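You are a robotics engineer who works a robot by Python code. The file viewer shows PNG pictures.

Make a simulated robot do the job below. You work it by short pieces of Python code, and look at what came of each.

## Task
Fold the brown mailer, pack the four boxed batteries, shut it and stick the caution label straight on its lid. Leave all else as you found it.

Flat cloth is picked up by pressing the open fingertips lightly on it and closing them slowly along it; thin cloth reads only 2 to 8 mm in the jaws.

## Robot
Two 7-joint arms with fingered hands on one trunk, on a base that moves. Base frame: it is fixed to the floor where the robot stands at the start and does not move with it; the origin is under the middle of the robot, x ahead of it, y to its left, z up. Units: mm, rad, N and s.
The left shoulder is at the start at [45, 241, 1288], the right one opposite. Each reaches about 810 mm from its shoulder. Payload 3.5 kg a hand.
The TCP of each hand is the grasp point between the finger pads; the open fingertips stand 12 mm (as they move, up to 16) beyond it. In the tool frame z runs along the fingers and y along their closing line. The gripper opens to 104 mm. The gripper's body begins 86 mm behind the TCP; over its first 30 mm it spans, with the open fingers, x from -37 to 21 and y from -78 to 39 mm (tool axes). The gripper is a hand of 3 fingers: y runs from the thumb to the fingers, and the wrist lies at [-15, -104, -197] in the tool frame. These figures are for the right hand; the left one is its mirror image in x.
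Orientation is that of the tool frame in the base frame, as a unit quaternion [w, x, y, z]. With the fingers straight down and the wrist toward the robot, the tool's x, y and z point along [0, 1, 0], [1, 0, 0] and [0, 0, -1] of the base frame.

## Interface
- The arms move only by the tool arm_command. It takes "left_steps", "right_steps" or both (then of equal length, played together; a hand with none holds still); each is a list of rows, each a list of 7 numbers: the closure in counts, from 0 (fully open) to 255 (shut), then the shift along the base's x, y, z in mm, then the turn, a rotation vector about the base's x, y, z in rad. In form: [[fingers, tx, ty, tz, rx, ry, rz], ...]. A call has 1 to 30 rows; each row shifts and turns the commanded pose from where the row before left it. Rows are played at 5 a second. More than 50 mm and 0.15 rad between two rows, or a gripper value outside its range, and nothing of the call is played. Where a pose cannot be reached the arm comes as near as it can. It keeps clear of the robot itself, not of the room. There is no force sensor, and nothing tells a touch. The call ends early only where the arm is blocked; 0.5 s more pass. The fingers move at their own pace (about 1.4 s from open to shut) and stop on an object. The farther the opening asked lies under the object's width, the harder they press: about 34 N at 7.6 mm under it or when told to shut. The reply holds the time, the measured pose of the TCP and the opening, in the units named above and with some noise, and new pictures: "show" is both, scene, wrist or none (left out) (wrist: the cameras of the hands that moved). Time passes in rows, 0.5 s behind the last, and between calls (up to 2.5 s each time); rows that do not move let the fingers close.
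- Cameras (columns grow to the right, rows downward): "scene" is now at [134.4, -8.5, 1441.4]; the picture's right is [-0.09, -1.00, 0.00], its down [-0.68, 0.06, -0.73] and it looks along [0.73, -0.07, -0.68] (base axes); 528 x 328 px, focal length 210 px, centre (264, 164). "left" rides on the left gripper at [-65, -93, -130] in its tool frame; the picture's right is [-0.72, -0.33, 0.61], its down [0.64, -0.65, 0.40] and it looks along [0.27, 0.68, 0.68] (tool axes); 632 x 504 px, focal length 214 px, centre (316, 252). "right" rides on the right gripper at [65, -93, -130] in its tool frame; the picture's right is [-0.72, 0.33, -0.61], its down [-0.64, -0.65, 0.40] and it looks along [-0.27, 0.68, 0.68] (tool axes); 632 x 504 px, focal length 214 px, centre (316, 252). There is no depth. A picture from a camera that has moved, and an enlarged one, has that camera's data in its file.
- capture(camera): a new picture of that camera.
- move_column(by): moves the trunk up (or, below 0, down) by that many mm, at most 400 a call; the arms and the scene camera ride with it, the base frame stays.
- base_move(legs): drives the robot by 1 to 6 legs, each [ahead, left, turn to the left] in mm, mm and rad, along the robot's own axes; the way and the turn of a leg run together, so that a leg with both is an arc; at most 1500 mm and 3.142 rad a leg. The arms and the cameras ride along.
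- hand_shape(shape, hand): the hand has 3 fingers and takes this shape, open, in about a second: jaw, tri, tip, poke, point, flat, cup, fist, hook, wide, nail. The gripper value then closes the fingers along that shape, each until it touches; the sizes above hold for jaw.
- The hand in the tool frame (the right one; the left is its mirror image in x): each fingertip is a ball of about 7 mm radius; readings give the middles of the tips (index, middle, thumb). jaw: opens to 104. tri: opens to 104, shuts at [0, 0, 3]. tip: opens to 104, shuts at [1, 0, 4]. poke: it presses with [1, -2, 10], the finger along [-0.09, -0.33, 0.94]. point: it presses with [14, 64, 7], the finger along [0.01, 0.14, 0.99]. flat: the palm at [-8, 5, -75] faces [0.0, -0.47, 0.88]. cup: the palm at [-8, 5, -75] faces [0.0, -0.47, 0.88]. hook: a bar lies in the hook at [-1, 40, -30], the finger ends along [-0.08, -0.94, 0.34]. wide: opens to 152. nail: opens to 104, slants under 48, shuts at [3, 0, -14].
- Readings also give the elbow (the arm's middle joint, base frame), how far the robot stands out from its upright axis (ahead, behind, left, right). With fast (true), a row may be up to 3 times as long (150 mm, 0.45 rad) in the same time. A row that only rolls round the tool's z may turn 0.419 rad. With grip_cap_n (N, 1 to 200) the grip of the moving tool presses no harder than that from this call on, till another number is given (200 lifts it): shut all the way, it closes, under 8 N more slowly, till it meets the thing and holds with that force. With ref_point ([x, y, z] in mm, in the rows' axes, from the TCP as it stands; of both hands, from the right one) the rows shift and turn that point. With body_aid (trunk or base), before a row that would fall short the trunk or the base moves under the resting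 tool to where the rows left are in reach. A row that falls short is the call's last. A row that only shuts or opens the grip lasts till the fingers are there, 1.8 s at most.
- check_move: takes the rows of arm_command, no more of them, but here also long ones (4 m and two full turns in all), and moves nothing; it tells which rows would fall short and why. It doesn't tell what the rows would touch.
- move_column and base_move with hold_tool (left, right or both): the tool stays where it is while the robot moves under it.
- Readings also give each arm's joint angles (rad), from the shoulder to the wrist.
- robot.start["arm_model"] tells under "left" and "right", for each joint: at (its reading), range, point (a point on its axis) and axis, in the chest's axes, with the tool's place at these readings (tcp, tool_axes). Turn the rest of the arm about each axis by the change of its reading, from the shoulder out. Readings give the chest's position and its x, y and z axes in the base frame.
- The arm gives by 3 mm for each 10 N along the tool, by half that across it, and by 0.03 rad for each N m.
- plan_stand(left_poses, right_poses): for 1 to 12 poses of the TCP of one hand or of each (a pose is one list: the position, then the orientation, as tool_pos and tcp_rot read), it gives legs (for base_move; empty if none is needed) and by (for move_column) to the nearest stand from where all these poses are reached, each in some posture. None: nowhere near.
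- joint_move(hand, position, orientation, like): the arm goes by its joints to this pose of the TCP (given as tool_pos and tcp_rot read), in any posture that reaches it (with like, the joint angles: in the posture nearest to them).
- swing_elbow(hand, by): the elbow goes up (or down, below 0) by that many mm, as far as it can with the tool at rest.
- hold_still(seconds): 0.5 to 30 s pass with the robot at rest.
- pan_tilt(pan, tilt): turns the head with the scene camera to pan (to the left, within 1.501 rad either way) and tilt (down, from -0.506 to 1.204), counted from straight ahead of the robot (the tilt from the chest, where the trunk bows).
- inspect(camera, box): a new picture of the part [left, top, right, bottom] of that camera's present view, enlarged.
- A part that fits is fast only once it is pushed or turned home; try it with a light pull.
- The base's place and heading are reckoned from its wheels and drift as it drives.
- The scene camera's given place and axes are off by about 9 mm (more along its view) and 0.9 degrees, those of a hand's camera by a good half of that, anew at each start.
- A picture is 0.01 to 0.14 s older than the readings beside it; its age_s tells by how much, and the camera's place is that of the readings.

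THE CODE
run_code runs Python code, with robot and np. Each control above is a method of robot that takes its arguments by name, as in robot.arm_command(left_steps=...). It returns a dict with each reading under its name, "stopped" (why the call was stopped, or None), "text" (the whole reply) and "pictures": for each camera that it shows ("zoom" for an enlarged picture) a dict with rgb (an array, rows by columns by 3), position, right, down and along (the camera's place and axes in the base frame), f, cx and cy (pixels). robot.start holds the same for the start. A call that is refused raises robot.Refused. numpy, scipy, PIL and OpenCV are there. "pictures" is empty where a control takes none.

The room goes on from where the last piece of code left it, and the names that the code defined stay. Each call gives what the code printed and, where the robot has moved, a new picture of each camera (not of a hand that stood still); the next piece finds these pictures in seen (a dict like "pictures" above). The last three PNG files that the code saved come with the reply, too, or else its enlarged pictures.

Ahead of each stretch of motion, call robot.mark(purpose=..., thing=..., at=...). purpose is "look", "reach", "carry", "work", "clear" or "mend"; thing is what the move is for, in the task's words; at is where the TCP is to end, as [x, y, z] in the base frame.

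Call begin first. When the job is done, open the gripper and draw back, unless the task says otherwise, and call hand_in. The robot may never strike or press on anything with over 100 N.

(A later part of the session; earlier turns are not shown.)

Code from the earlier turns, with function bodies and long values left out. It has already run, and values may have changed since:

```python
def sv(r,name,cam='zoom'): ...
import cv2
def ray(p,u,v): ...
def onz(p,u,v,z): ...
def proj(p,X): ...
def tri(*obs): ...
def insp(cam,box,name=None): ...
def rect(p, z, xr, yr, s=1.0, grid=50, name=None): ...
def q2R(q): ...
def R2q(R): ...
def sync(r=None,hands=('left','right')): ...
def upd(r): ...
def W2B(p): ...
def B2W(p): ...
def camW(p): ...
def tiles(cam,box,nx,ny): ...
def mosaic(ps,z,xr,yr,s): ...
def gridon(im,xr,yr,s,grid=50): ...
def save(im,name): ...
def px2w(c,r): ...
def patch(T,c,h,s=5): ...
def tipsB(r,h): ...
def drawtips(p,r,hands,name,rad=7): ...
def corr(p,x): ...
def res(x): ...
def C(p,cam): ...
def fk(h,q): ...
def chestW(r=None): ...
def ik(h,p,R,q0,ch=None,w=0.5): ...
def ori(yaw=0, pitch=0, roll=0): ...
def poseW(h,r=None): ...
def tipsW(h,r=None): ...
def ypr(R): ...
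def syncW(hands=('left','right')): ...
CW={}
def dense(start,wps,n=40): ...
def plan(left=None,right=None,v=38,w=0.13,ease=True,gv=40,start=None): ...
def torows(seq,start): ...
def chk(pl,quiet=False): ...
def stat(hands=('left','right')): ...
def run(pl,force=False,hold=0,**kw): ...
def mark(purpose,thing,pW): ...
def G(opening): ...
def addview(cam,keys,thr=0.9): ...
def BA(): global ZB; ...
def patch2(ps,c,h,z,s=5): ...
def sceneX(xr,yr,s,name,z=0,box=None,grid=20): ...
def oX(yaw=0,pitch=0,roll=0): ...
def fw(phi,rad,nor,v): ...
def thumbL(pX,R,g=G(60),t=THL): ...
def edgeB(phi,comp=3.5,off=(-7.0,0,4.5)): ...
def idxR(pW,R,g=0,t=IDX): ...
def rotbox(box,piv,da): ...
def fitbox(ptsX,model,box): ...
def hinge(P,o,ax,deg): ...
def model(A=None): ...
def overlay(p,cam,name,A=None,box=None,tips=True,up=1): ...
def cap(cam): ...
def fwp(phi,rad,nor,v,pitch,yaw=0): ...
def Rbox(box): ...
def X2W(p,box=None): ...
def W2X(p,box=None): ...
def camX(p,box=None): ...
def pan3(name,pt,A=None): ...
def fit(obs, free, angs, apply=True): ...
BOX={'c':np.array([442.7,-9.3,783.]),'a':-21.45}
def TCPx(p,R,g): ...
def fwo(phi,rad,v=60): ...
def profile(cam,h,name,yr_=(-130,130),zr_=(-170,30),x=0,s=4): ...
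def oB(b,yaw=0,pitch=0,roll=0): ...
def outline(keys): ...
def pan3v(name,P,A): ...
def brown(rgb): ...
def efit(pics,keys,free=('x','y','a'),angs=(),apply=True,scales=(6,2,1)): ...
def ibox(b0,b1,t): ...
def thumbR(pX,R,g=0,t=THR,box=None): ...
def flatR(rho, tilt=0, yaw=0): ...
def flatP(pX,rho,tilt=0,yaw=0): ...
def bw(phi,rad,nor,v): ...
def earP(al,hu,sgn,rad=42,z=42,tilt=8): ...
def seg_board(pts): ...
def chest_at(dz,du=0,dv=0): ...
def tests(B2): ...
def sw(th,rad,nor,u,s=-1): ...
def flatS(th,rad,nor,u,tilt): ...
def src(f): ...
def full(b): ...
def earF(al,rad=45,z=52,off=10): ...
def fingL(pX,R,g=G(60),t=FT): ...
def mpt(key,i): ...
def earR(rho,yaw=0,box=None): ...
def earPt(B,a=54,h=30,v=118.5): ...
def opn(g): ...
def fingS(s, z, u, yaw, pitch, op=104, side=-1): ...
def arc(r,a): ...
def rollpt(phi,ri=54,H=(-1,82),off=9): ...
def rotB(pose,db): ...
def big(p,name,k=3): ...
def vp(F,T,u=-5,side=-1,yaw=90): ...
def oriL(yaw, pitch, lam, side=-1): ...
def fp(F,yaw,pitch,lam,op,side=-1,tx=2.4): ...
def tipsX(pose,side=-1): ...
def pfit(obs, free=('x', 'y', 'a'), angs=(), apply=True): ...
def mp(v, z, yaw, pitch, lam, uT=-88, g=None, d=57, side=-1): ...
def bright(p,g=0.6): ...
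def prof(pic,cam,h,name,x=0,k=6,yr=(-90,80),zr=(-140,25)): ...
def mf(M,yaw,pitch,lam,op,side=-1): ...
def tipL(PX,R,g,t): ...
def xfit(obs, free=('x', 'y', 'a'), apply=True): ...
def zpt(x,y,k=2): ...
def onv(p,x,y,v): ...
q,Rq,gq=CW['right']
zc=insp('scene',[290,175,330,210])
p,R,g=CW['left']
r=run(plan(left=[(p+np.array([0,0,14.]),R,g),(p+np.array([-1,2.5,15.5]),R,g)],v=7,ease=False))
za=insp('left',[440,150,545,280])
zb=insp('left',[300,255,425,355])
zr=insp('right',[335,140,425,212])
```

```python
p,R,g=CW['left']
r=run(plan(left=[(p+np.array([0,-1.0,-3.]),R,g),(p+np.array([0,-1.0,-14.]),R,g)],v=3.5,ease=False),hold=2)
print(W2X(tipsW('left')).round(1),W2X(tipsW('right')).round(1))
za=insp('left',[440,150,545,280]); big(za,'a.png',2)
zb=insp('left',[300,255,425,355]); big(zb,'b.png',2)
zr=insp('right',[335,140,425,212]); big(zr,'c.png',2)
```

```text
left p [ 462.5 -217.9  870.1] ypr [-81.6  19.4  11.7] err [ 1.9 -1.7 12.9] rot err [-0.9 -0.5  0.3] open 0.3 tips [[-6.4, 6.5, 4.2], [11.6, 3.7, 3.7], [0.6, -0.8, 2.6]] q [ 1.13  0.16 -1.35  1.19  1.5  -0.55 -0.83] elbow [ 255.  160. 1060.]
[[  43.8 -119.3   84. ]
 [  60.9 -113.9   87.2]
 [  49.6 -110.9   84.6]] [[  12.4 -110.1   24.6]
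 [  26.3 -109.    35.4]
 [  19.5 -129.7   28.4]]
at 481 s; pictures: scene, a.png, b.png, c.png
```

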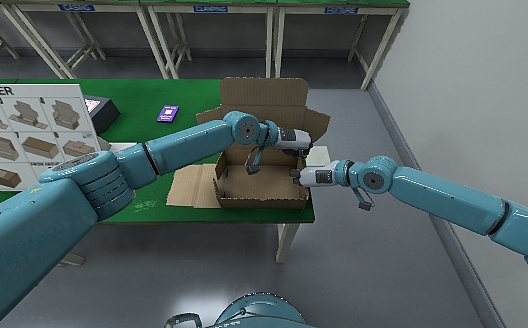

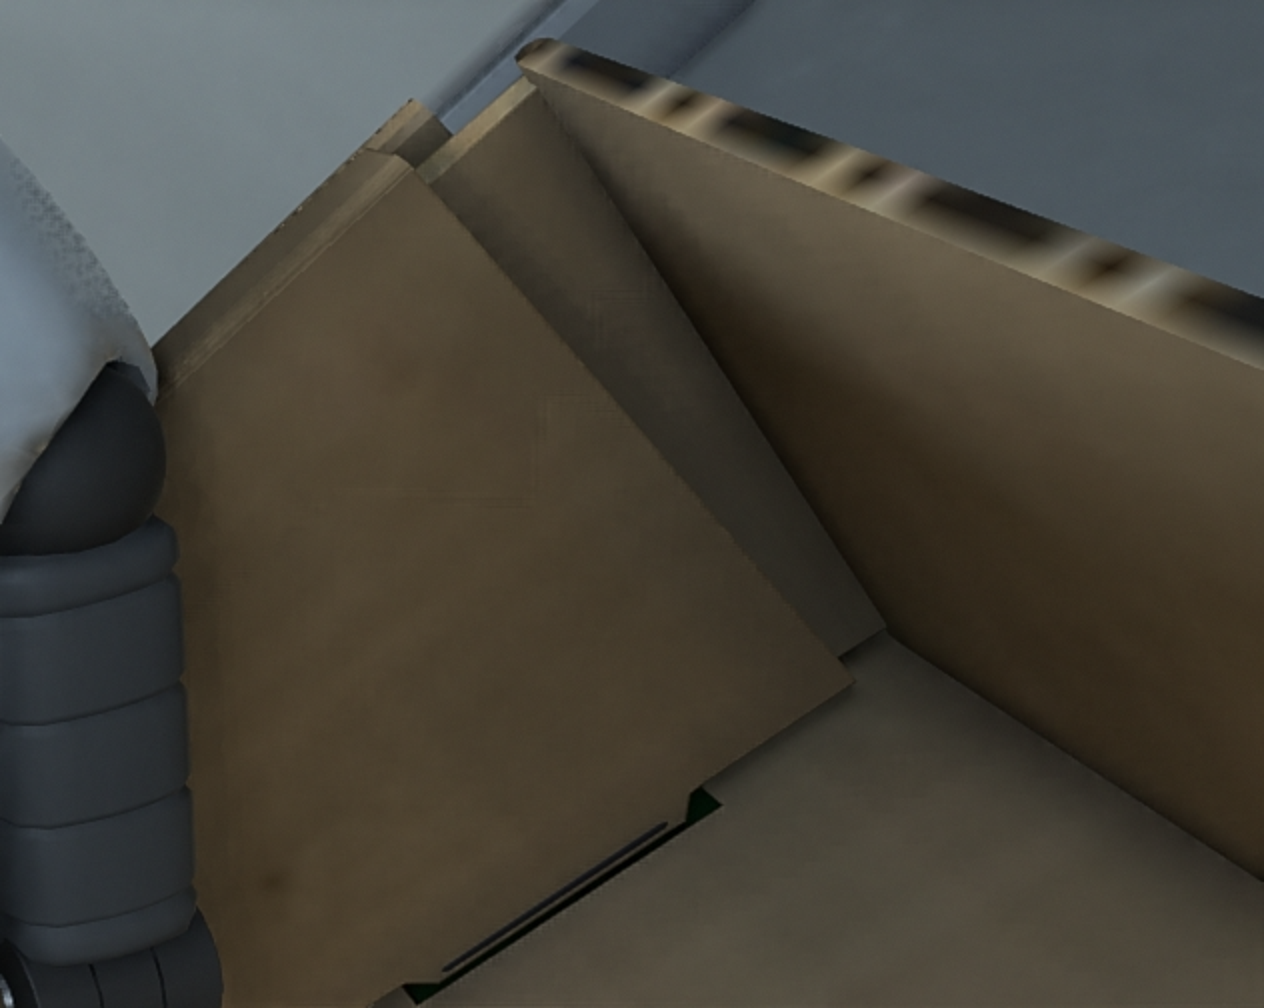

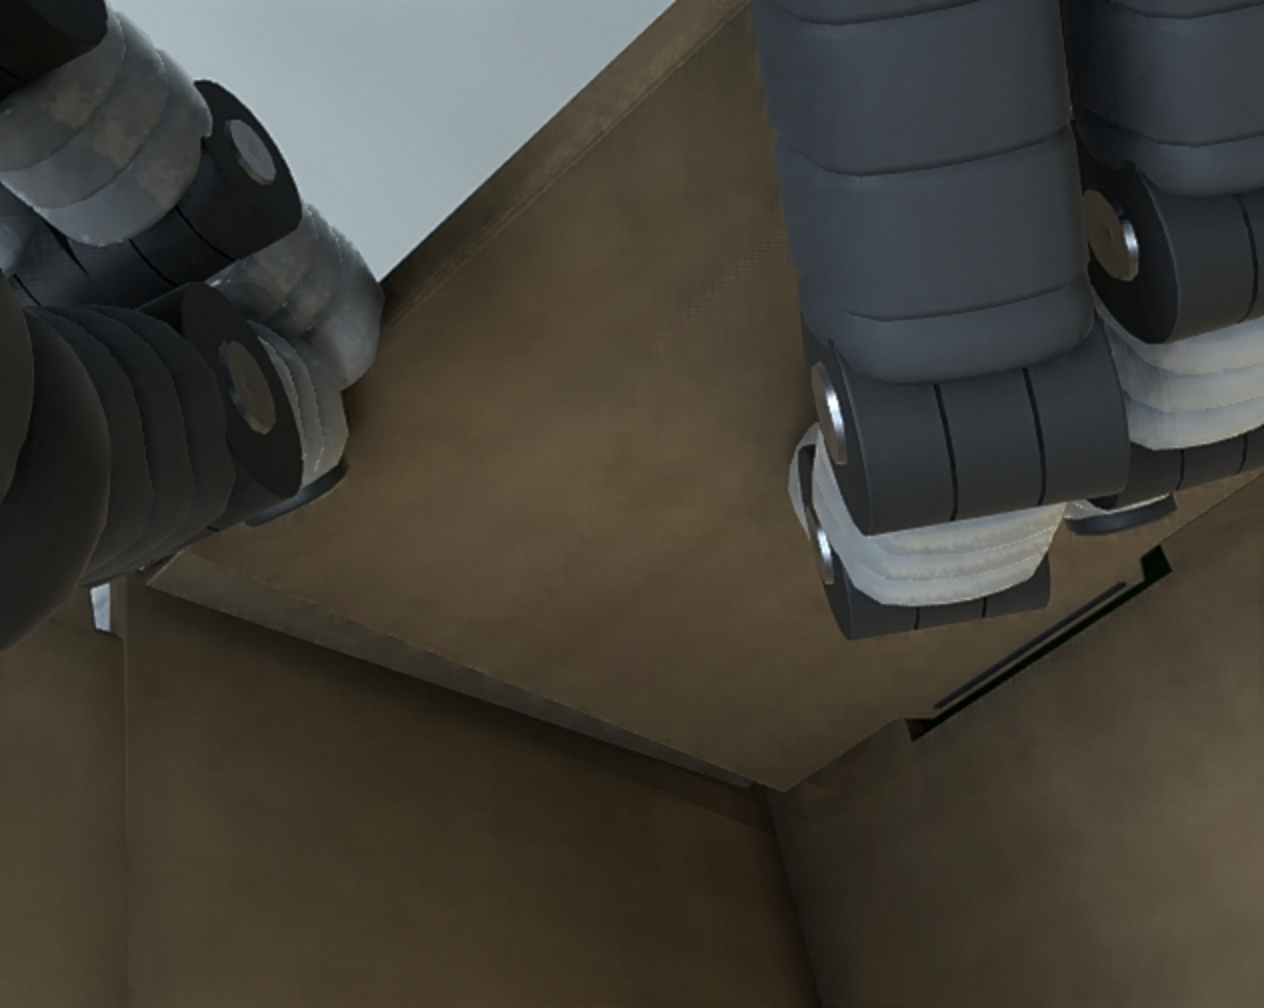

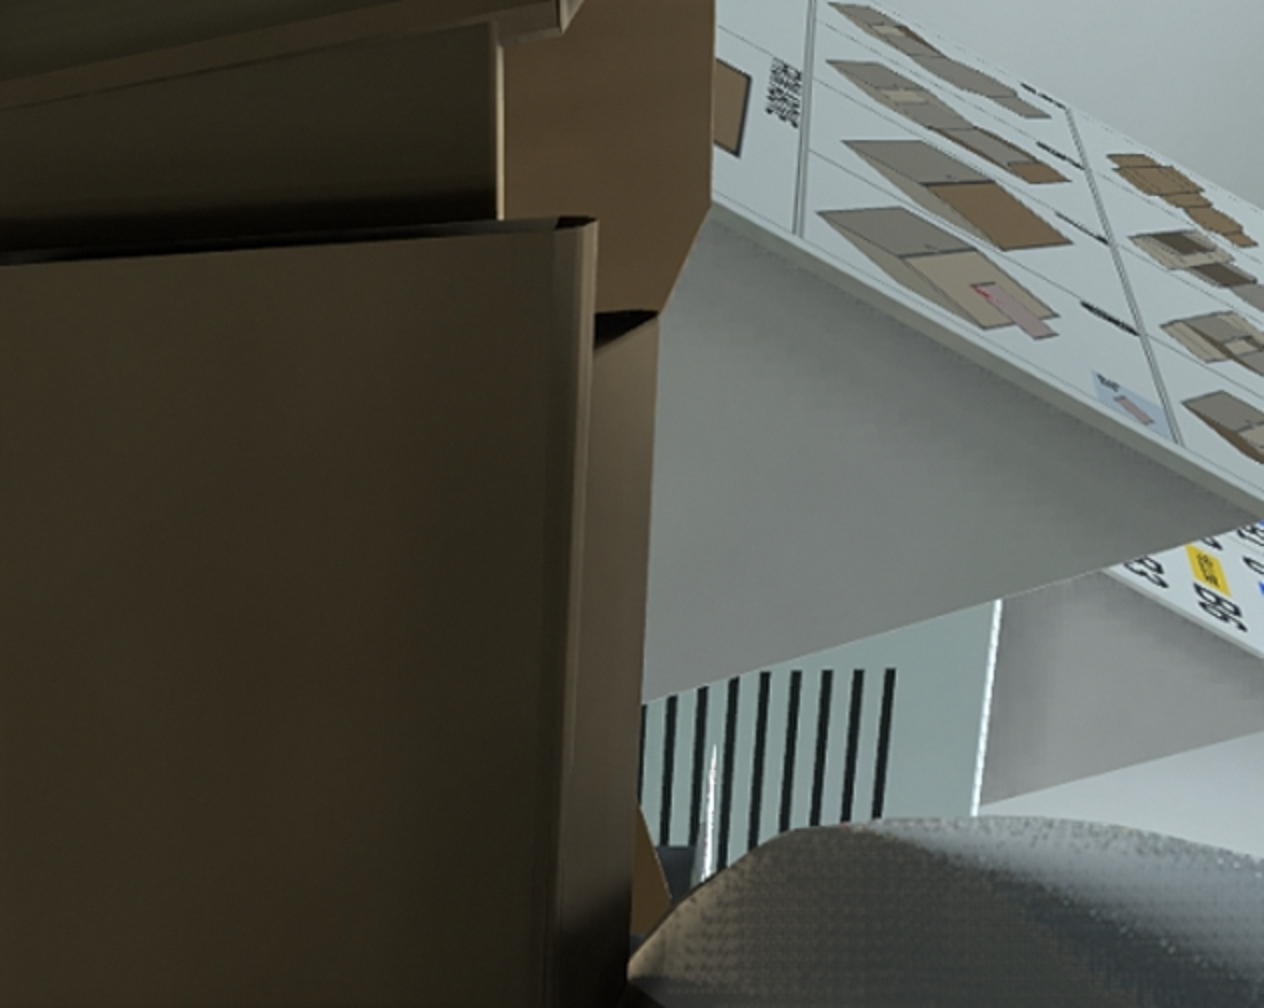

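```python
q,Rq,gq=CW['right']
mark('work','right inner wall of the mailer: check that its tabs hold',q)
r=run({'right':[(q,Rq,G(24))]},hold=1)
print(W2X(tipsW('left')).round(1),W2X(tipsW('right')).round(1))
za=insp('left',[440,150,545,280]); big(za,'a.png',2)
zb=insp('left',[300,255,425,355]); big(zb,'b.png',2)
zr=insp('right',[335,140,425,212]); big(zr,'c.png',2)
```

```text
right p [ 429.3 -231.3  813.5] ypr [ 95.6   3.9 -39.7] err [-1.1 -1.3  0.5] rot err [-0.   0.2 -0. ] open 25.1 tips [[5.4, 18.7, 3.5], [-10.5, 19.1, 4.2], [-0.3, -20.1, 2.8]] q [ 0.83  0.84 -1.25  1.73  1.29 -0.4  -1.3 ] elbow [ 143. -549. 1055.]
[[  43.9 -119.2   83.9]
 [  60.9 -113.7   87. ]
 [  49.7 -110.8   84.4]] [[  10.8 -106.2   25.3]
 [  23.3 -104.4   35. ]
 [  20.4 -144.2   27.5]]
at 488 s; pictures: scene, right, a.png, b.png, c.png
```

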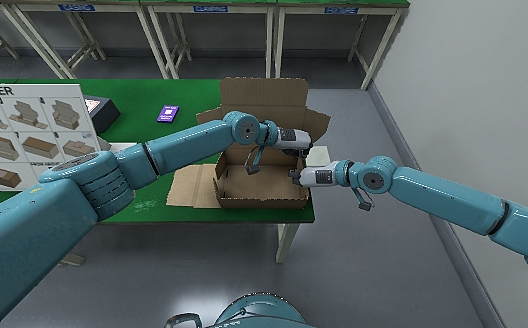

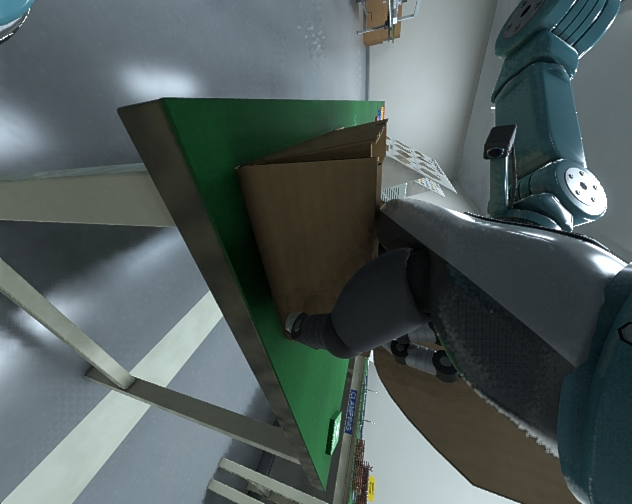

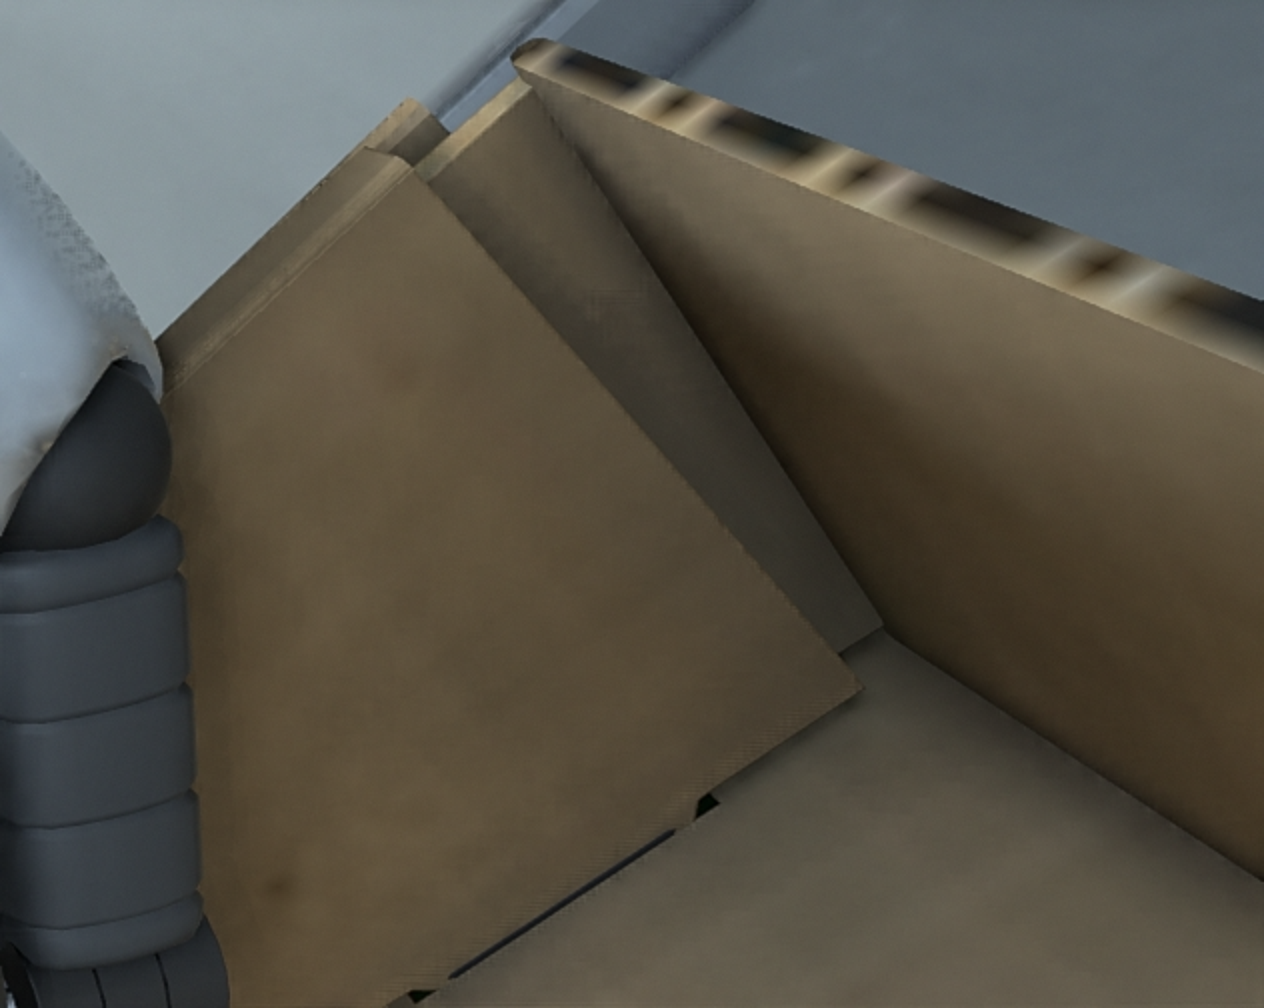

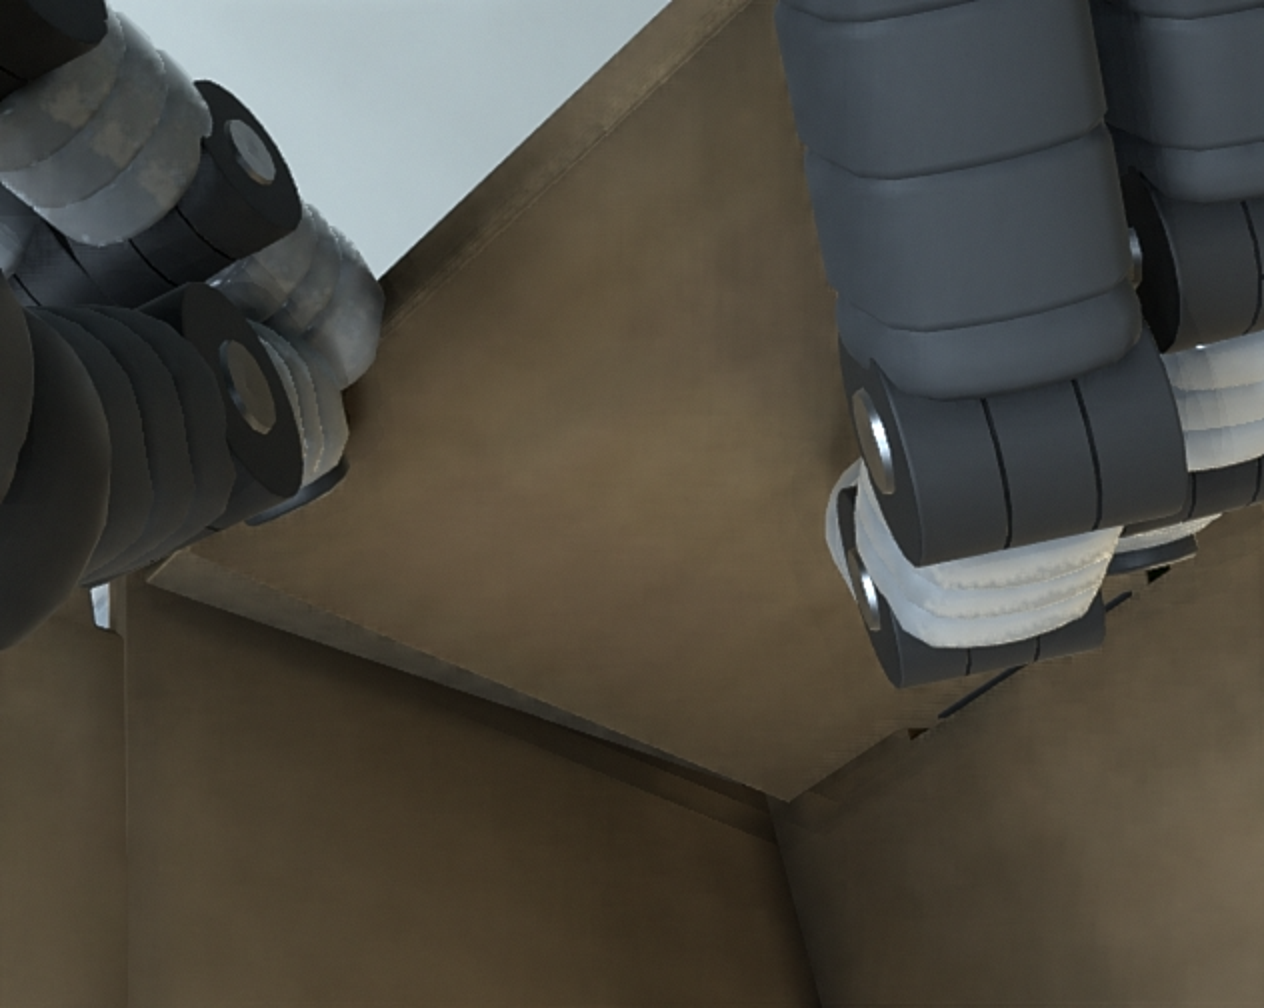

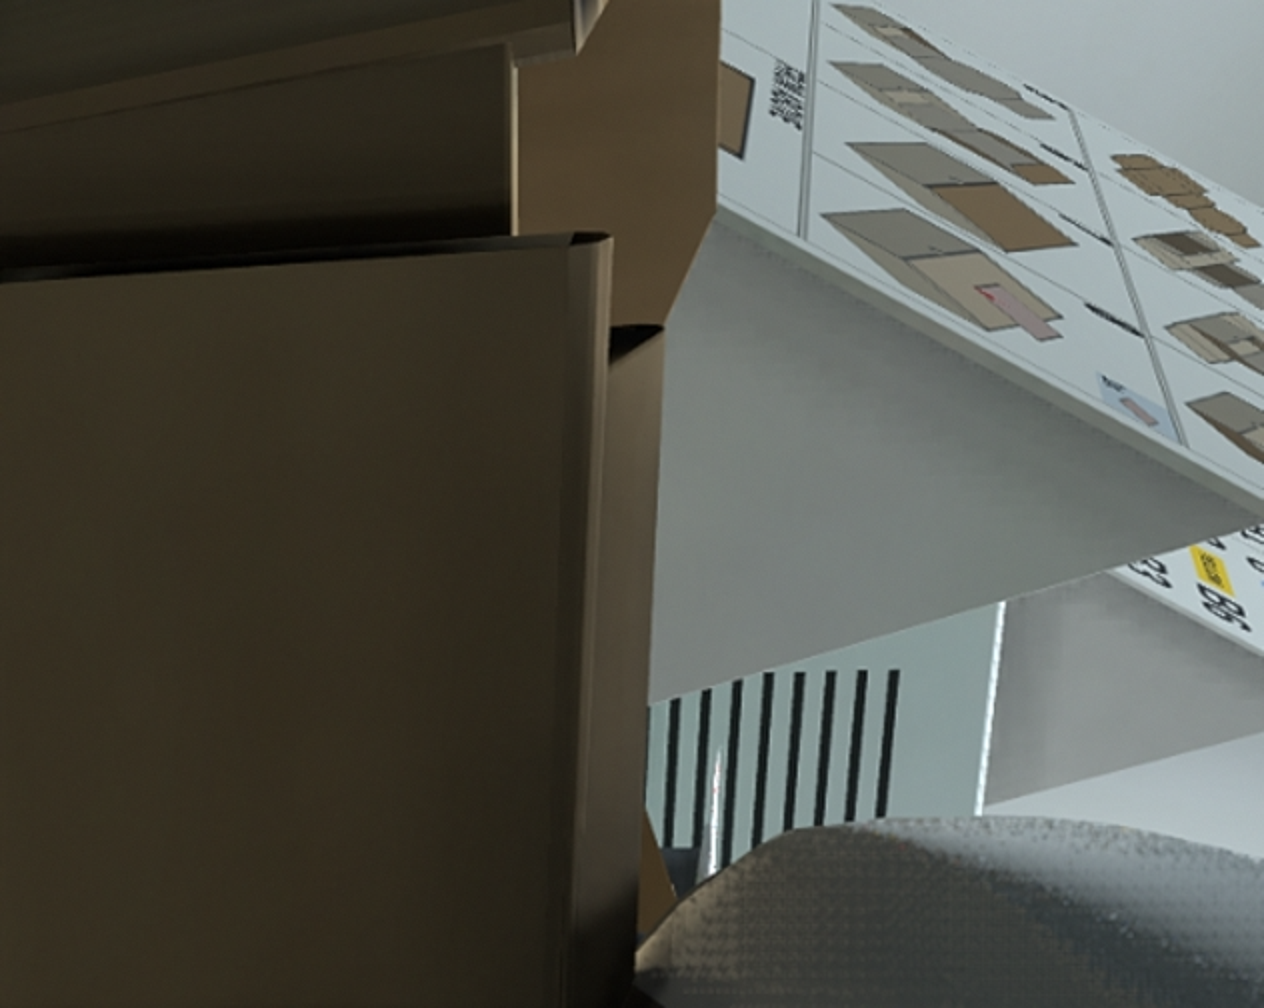

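```python
za=insp('left',[460,247,512,289]); big(bright(za,0.6),'a.png',2)
zb=insp('left',[376,298,428,340]); big(bright(zb,0.5),'b.png',2)
```

```text
at 492 s; pictures: a.png, b.png
```

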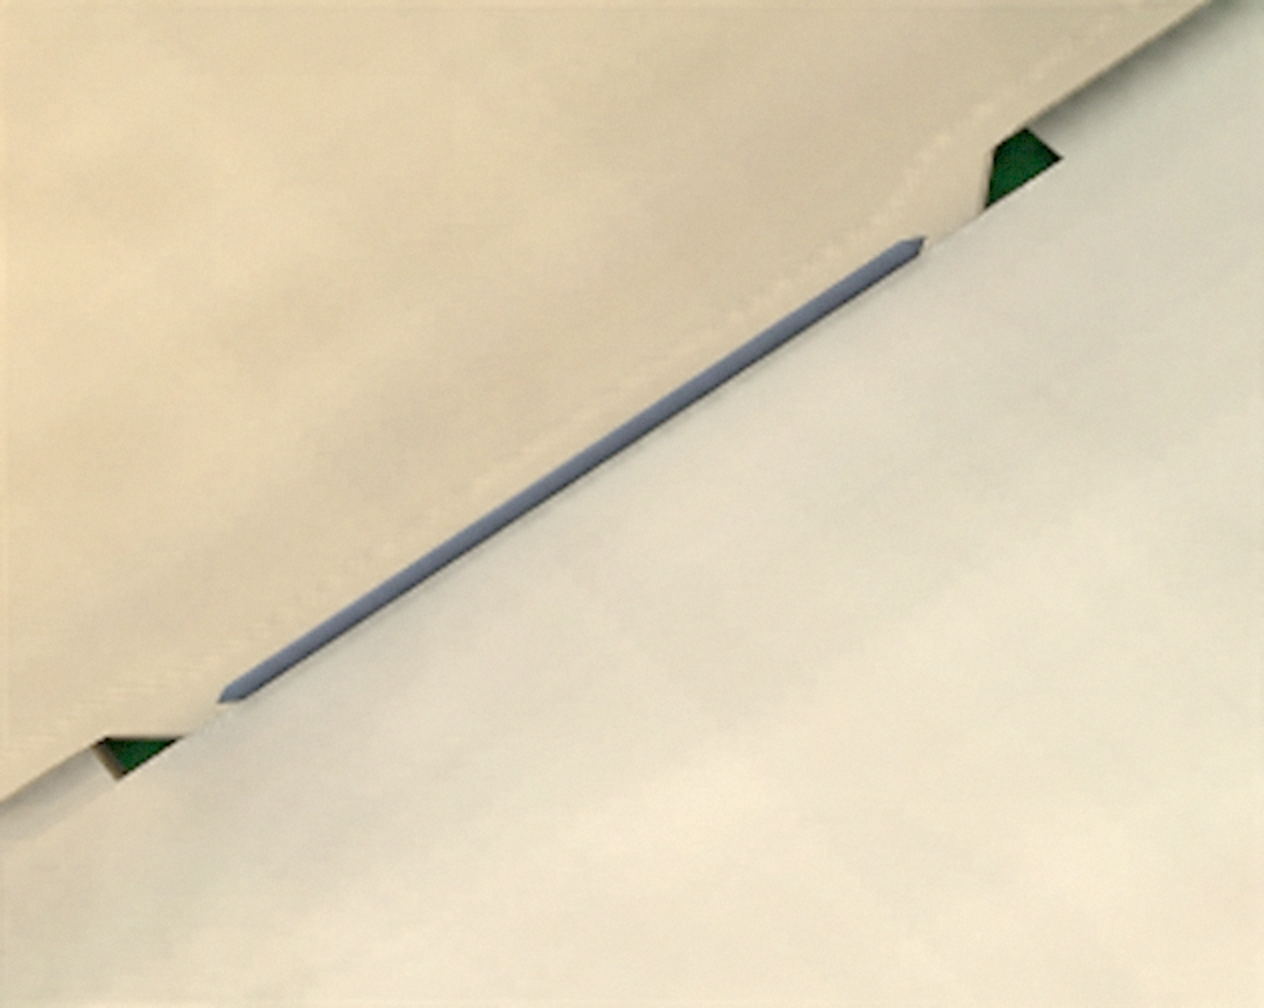

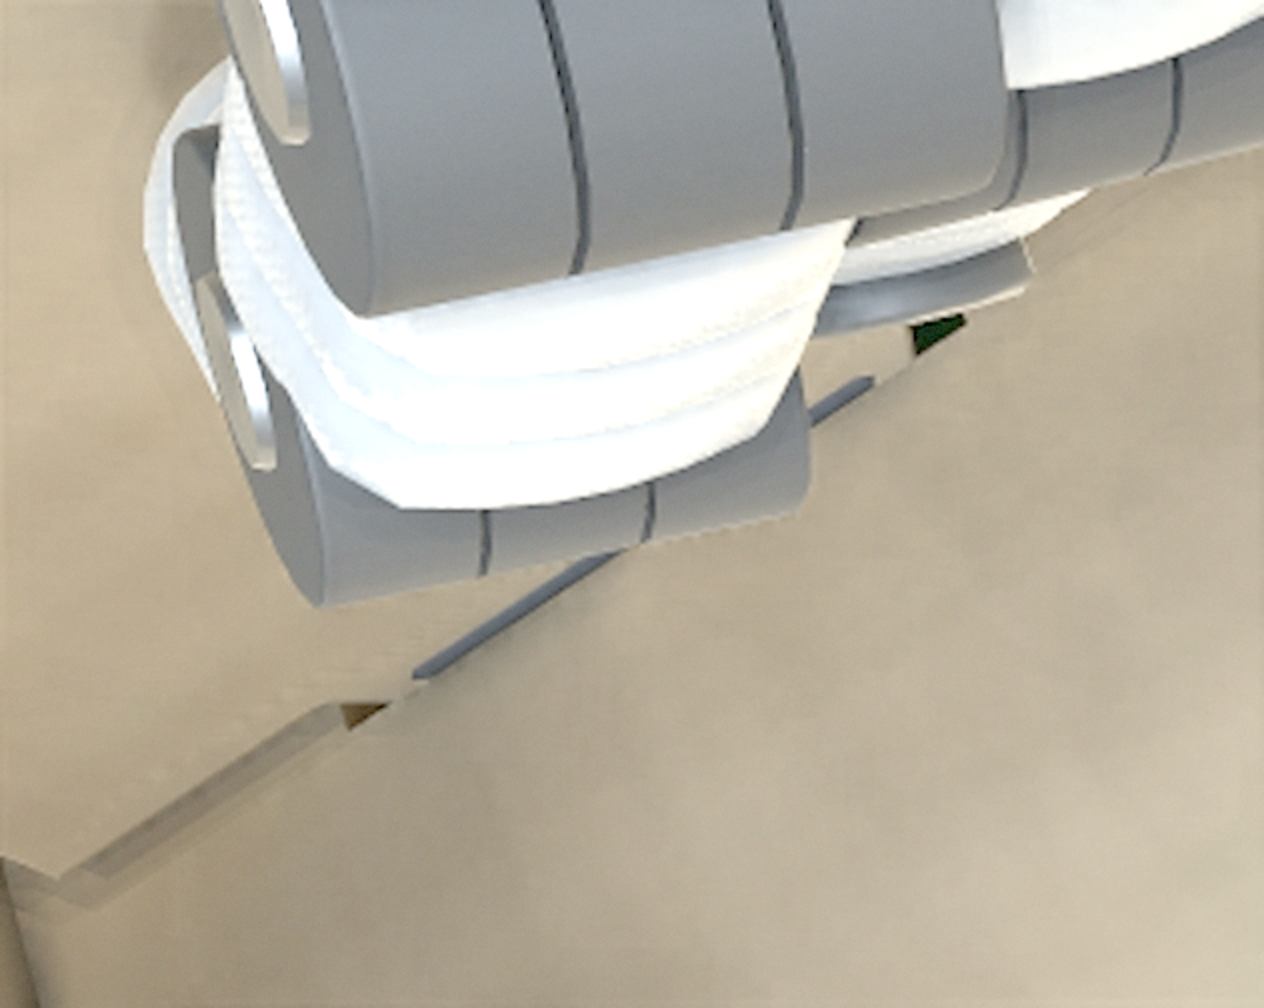

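```python
za=insp('left',[440,150,545,280]); zb=insp('left',[300,255,425,355]); zf=insp('left',[308,268,358,308])
ca=C(za,'left'); cb=C(zb,'left'); cf=C(zf,'left')
obs=[(ca,*zpt(720,803),[-56.5,-112.5,0]),(ca,*zpt(414,1003),[-25,-112.5,0]),(cb,*zpt(1170,569),[25,-112.5,0]),(cb,*zpt(912,740),[56.5,-112.5,0])]
B0=dict(BOX); B0['c']=BOX['c'].copy()
xfit(obs,('x','y','a','z'),apply=True)
T=W2X(tipsW('left')); print(T.round(1), W2X(tipsW('right')).round(1))
for nm,(c,x,y) in dict(topF=(ca,415,168),footF=(ca,863,687),topMid=(cb,752,3),topNear=(cb,385,322),topBack=(cb,187,550),outer=(cb,385,280)).items():
    print(nm,[onv(c,x,y,v).tolist() for v in (-112.5,-114,-116,-121)])
im=np.ascontiguousarray(cv2.resize(np.asarray(bright(zf,0.6)['rgb']).astype('uint8'),None,fx=2,fy=2,interpolation=cv2.INTER_CUBIC))
for X in tipsW('left'):
    uv=(proj(cf,X)+.5)*2; d=(X-cf['position'])@cf['along']; cv2.circle(im,(int(uv[0]),int(uv[1])),int(7*cf['f']*2/d),(255,0,0),1); cv2.circle(im,(int(uv[0]),int(uv[1])),3,(255,0,0),-1)
save(im,'a.png')
zs=insp('scene',[285,135,330,175]); big(bright(zs,0.6),'b.png',2)
B1=dict(BOX); B1['c']=BOX['c'].copy(); BOX.update(B0)
```

```text
{'c': array([ 413.792, -108.773,  785.478]), 'a': -0.2707844494240128, 'rx': 0, 'ry': 0} [[-0.2, 0.1], [0.4, -0.2], [-0.2, 0.2], [0.0, -0.1]]
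[[  44.5 -117.    81.4]
 [  61.6 -111.6   84.6]
 [  50.4 -108.6   81.9]] [[  11.5 -104.    22.9]
 [  24.  -102.2   32.5]
 [  21.  -142.    25. ]]
topF [[-73.8, -112.5, 78.7], [-74.0, -114.0, 77.6], [-74.4, -116.0, 76.1], [-75.2, -121.0, 72.4]]
footF [[-71.0, -112.5, 2.5], [-71.2, -114.0, 0.4], [-71.5, -116.0, -2.3], [-72.3, -121.0, -9.1]]
topMid [[-0.7, -112.5, 78.4], [-0.1, -114.0, 77.3], [0.8, -116.0, 75.8], [2.9, -121.0, 72.1]]
topNear [[40.3, -112.5, 79.9], [41.4, -114.0, 78.8], [42.9, -116.0, 77.3], [46.6, -121.0, 73.6]]
topBack [[72.9, -112.5, 76.3], [74.4, -114.0, 75.2], [76.5, -116.0, 73.7], [81.5, -121.0, 69.9]]
outer [[36.5, -112.5, 82.9], [37.6, -114.0, 81.8], [39.0, -116.0, 80.4], [42.6, -121.0, 76.9]]
at 497 s; pictures: a.png, b.png
```

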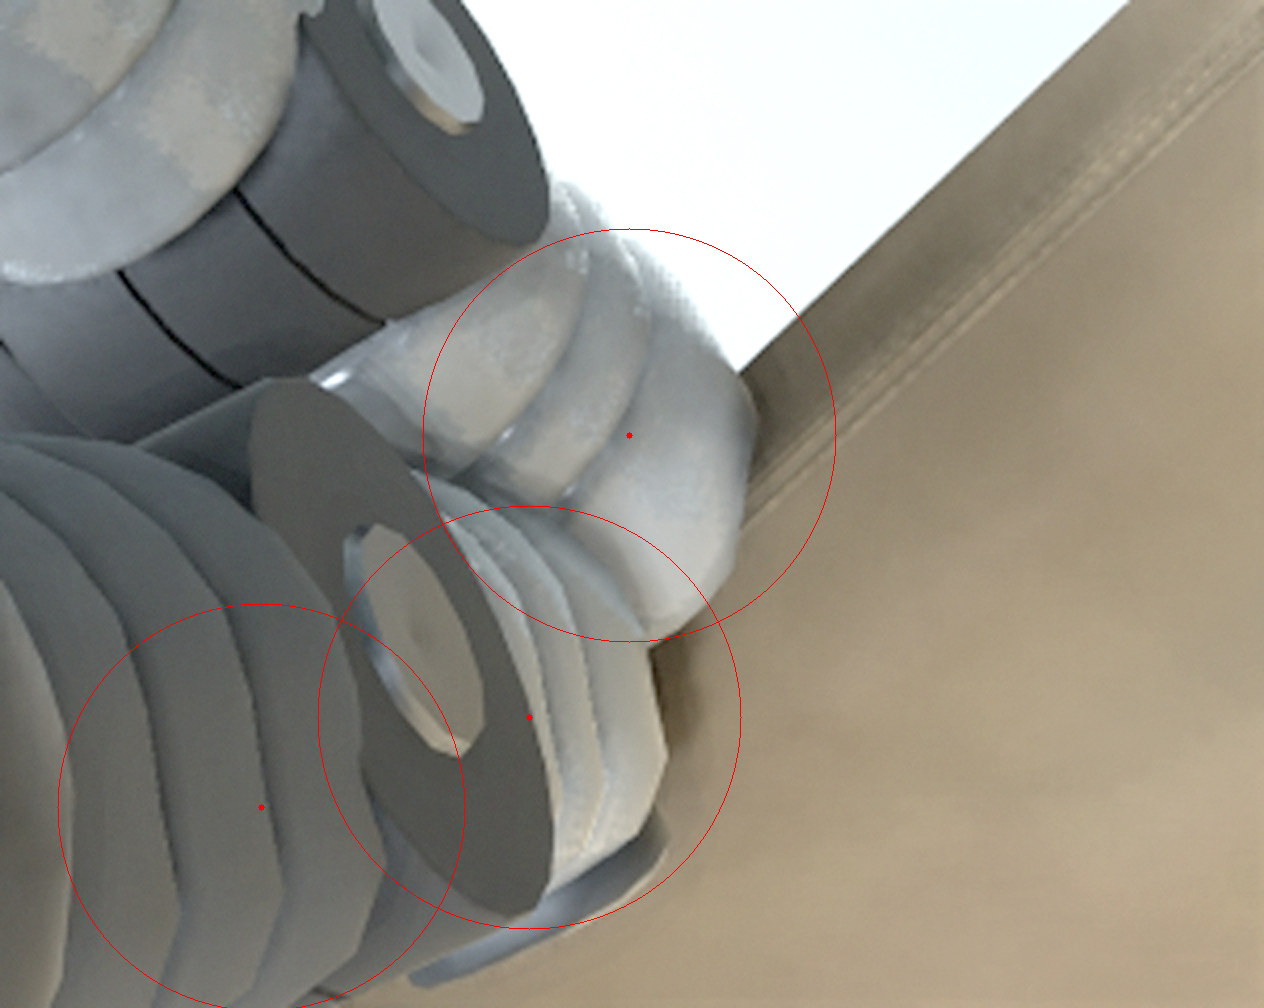

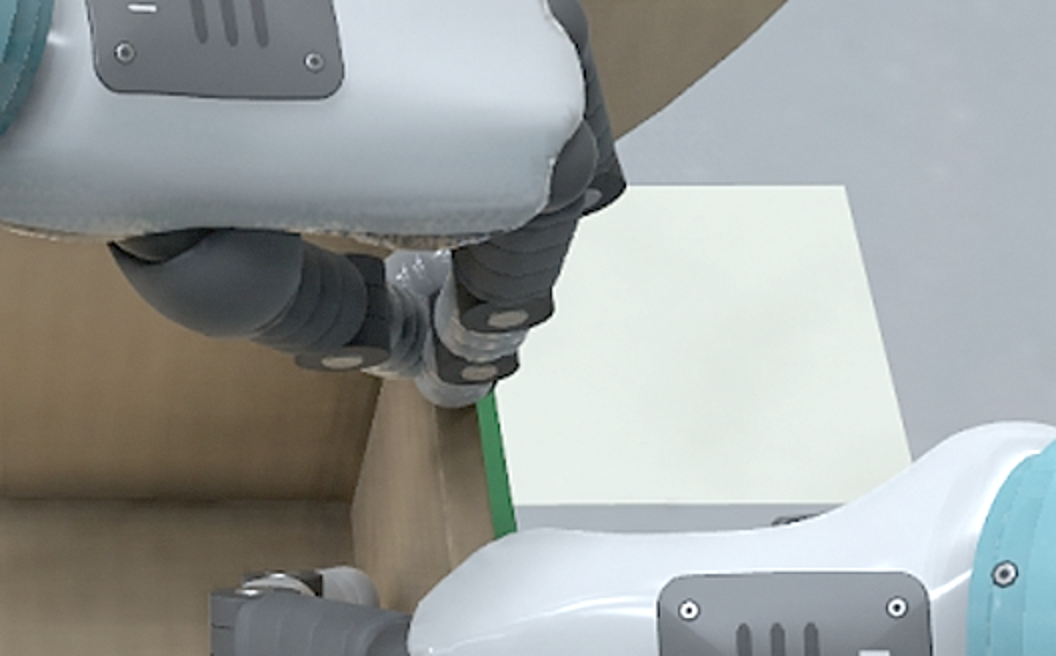

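```python
q,Rq,gq=CW['right']; p,R,g=CW['left']
mark('work','right inner wall of the mailer: press its tabs home',p+[0,1.5,-4])
r=run({'right':[(q,Rq,255)]},grip_cap_n=8,hold=2)
r=run(plan(left=[(p+np.array([0,0,11.]),R,g),(p+np.array([0,1.6,12.5]),R,g)],v=7,ease=False),grip_cap_n=200)
print(W2X(tipsW('left')).round(1),W2X(tipsW('right')).round(1))
r=run(plan(left=[(p+np.array([0,1.6,0.]),R,g)],v=3.5,ease=False))
print(W2X(tipsW('left')).round(1),W2X(tipsW('right')).round(1))
za=insp('left',[440,150,545,280]); big(za,'a.png',2)
zb=insp('left',[300,255,425,355]); big(zb,'b.png',2)
zr=insp('right',[335,140,425,212]); big(zr,'c.png',2)
```

```text
right p [ 429.8 -231.4  813.2] ypr [ 95.4   4.1 -39.8] err [-0.6 -1.3  0.2] rot err [ 0.1  0.1 -0.1] open 10.1 tips [[5.8, 14.5, 2.9], [-10.7, 15.0, 4.4], [1.6, -6.1, 2.6]] q [ 0.83  0.83 -1.25  1.72  1.3  -0.4  -1.3 ] elbow [ 143. -549. 1055.]
left p [ 460.1 -215.2  871.1] ypr [-81.7  18.6  11.5] err [-0.5 -0.6  1.4] rot err [-0.2 -0.2  0.3] open 0.3 tips [[-6.4, 6.5, 4.2], [11.6, 3.7, 3.7], [0.6, -0.8, 2.6]] q [ 1.14  0.17 -1.35  1.22  1.48 -0.56 -0.79] elbow [ 253.  161. 1063.]
[[  41.4 -116.6   85. ]
 [  58.5 -111.2   88.1]
 [  47.2 -108.2   85.6]] [[  11.8 -111.8   25.3]
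 [  25.3 -109.8   34.7]
 [  17.8 -131.9   27. ]]
left p [ 461.4 -216.6  868.1] ypr [-81.6  19.5  11.6] err [ 0.8 -2.  10.9] rot err [-1.  -0.4  0.3] open 0.3 tips [[-6.4, 6.5, 4.2], [11.6, 3.7, 3.7], [0.6, -0.8, 2.6]] q [ 1.13  0.17 -1.34  1.2   1.5  -0.55 -0.83] elbow [ 253.  159. 1061.]
[[  42.8 -118.1   82.1]
 [  59.8 -112.6   85.2]
 [  48.6 -109.7   82.6]] [[  11.6 -111.9   25.1]
 [  25.1 -109.9   34.5]
 [  17.6 -131.9   27. ]]
at 508 s; pictures: scene, right, a.png, b.png, c.png
```

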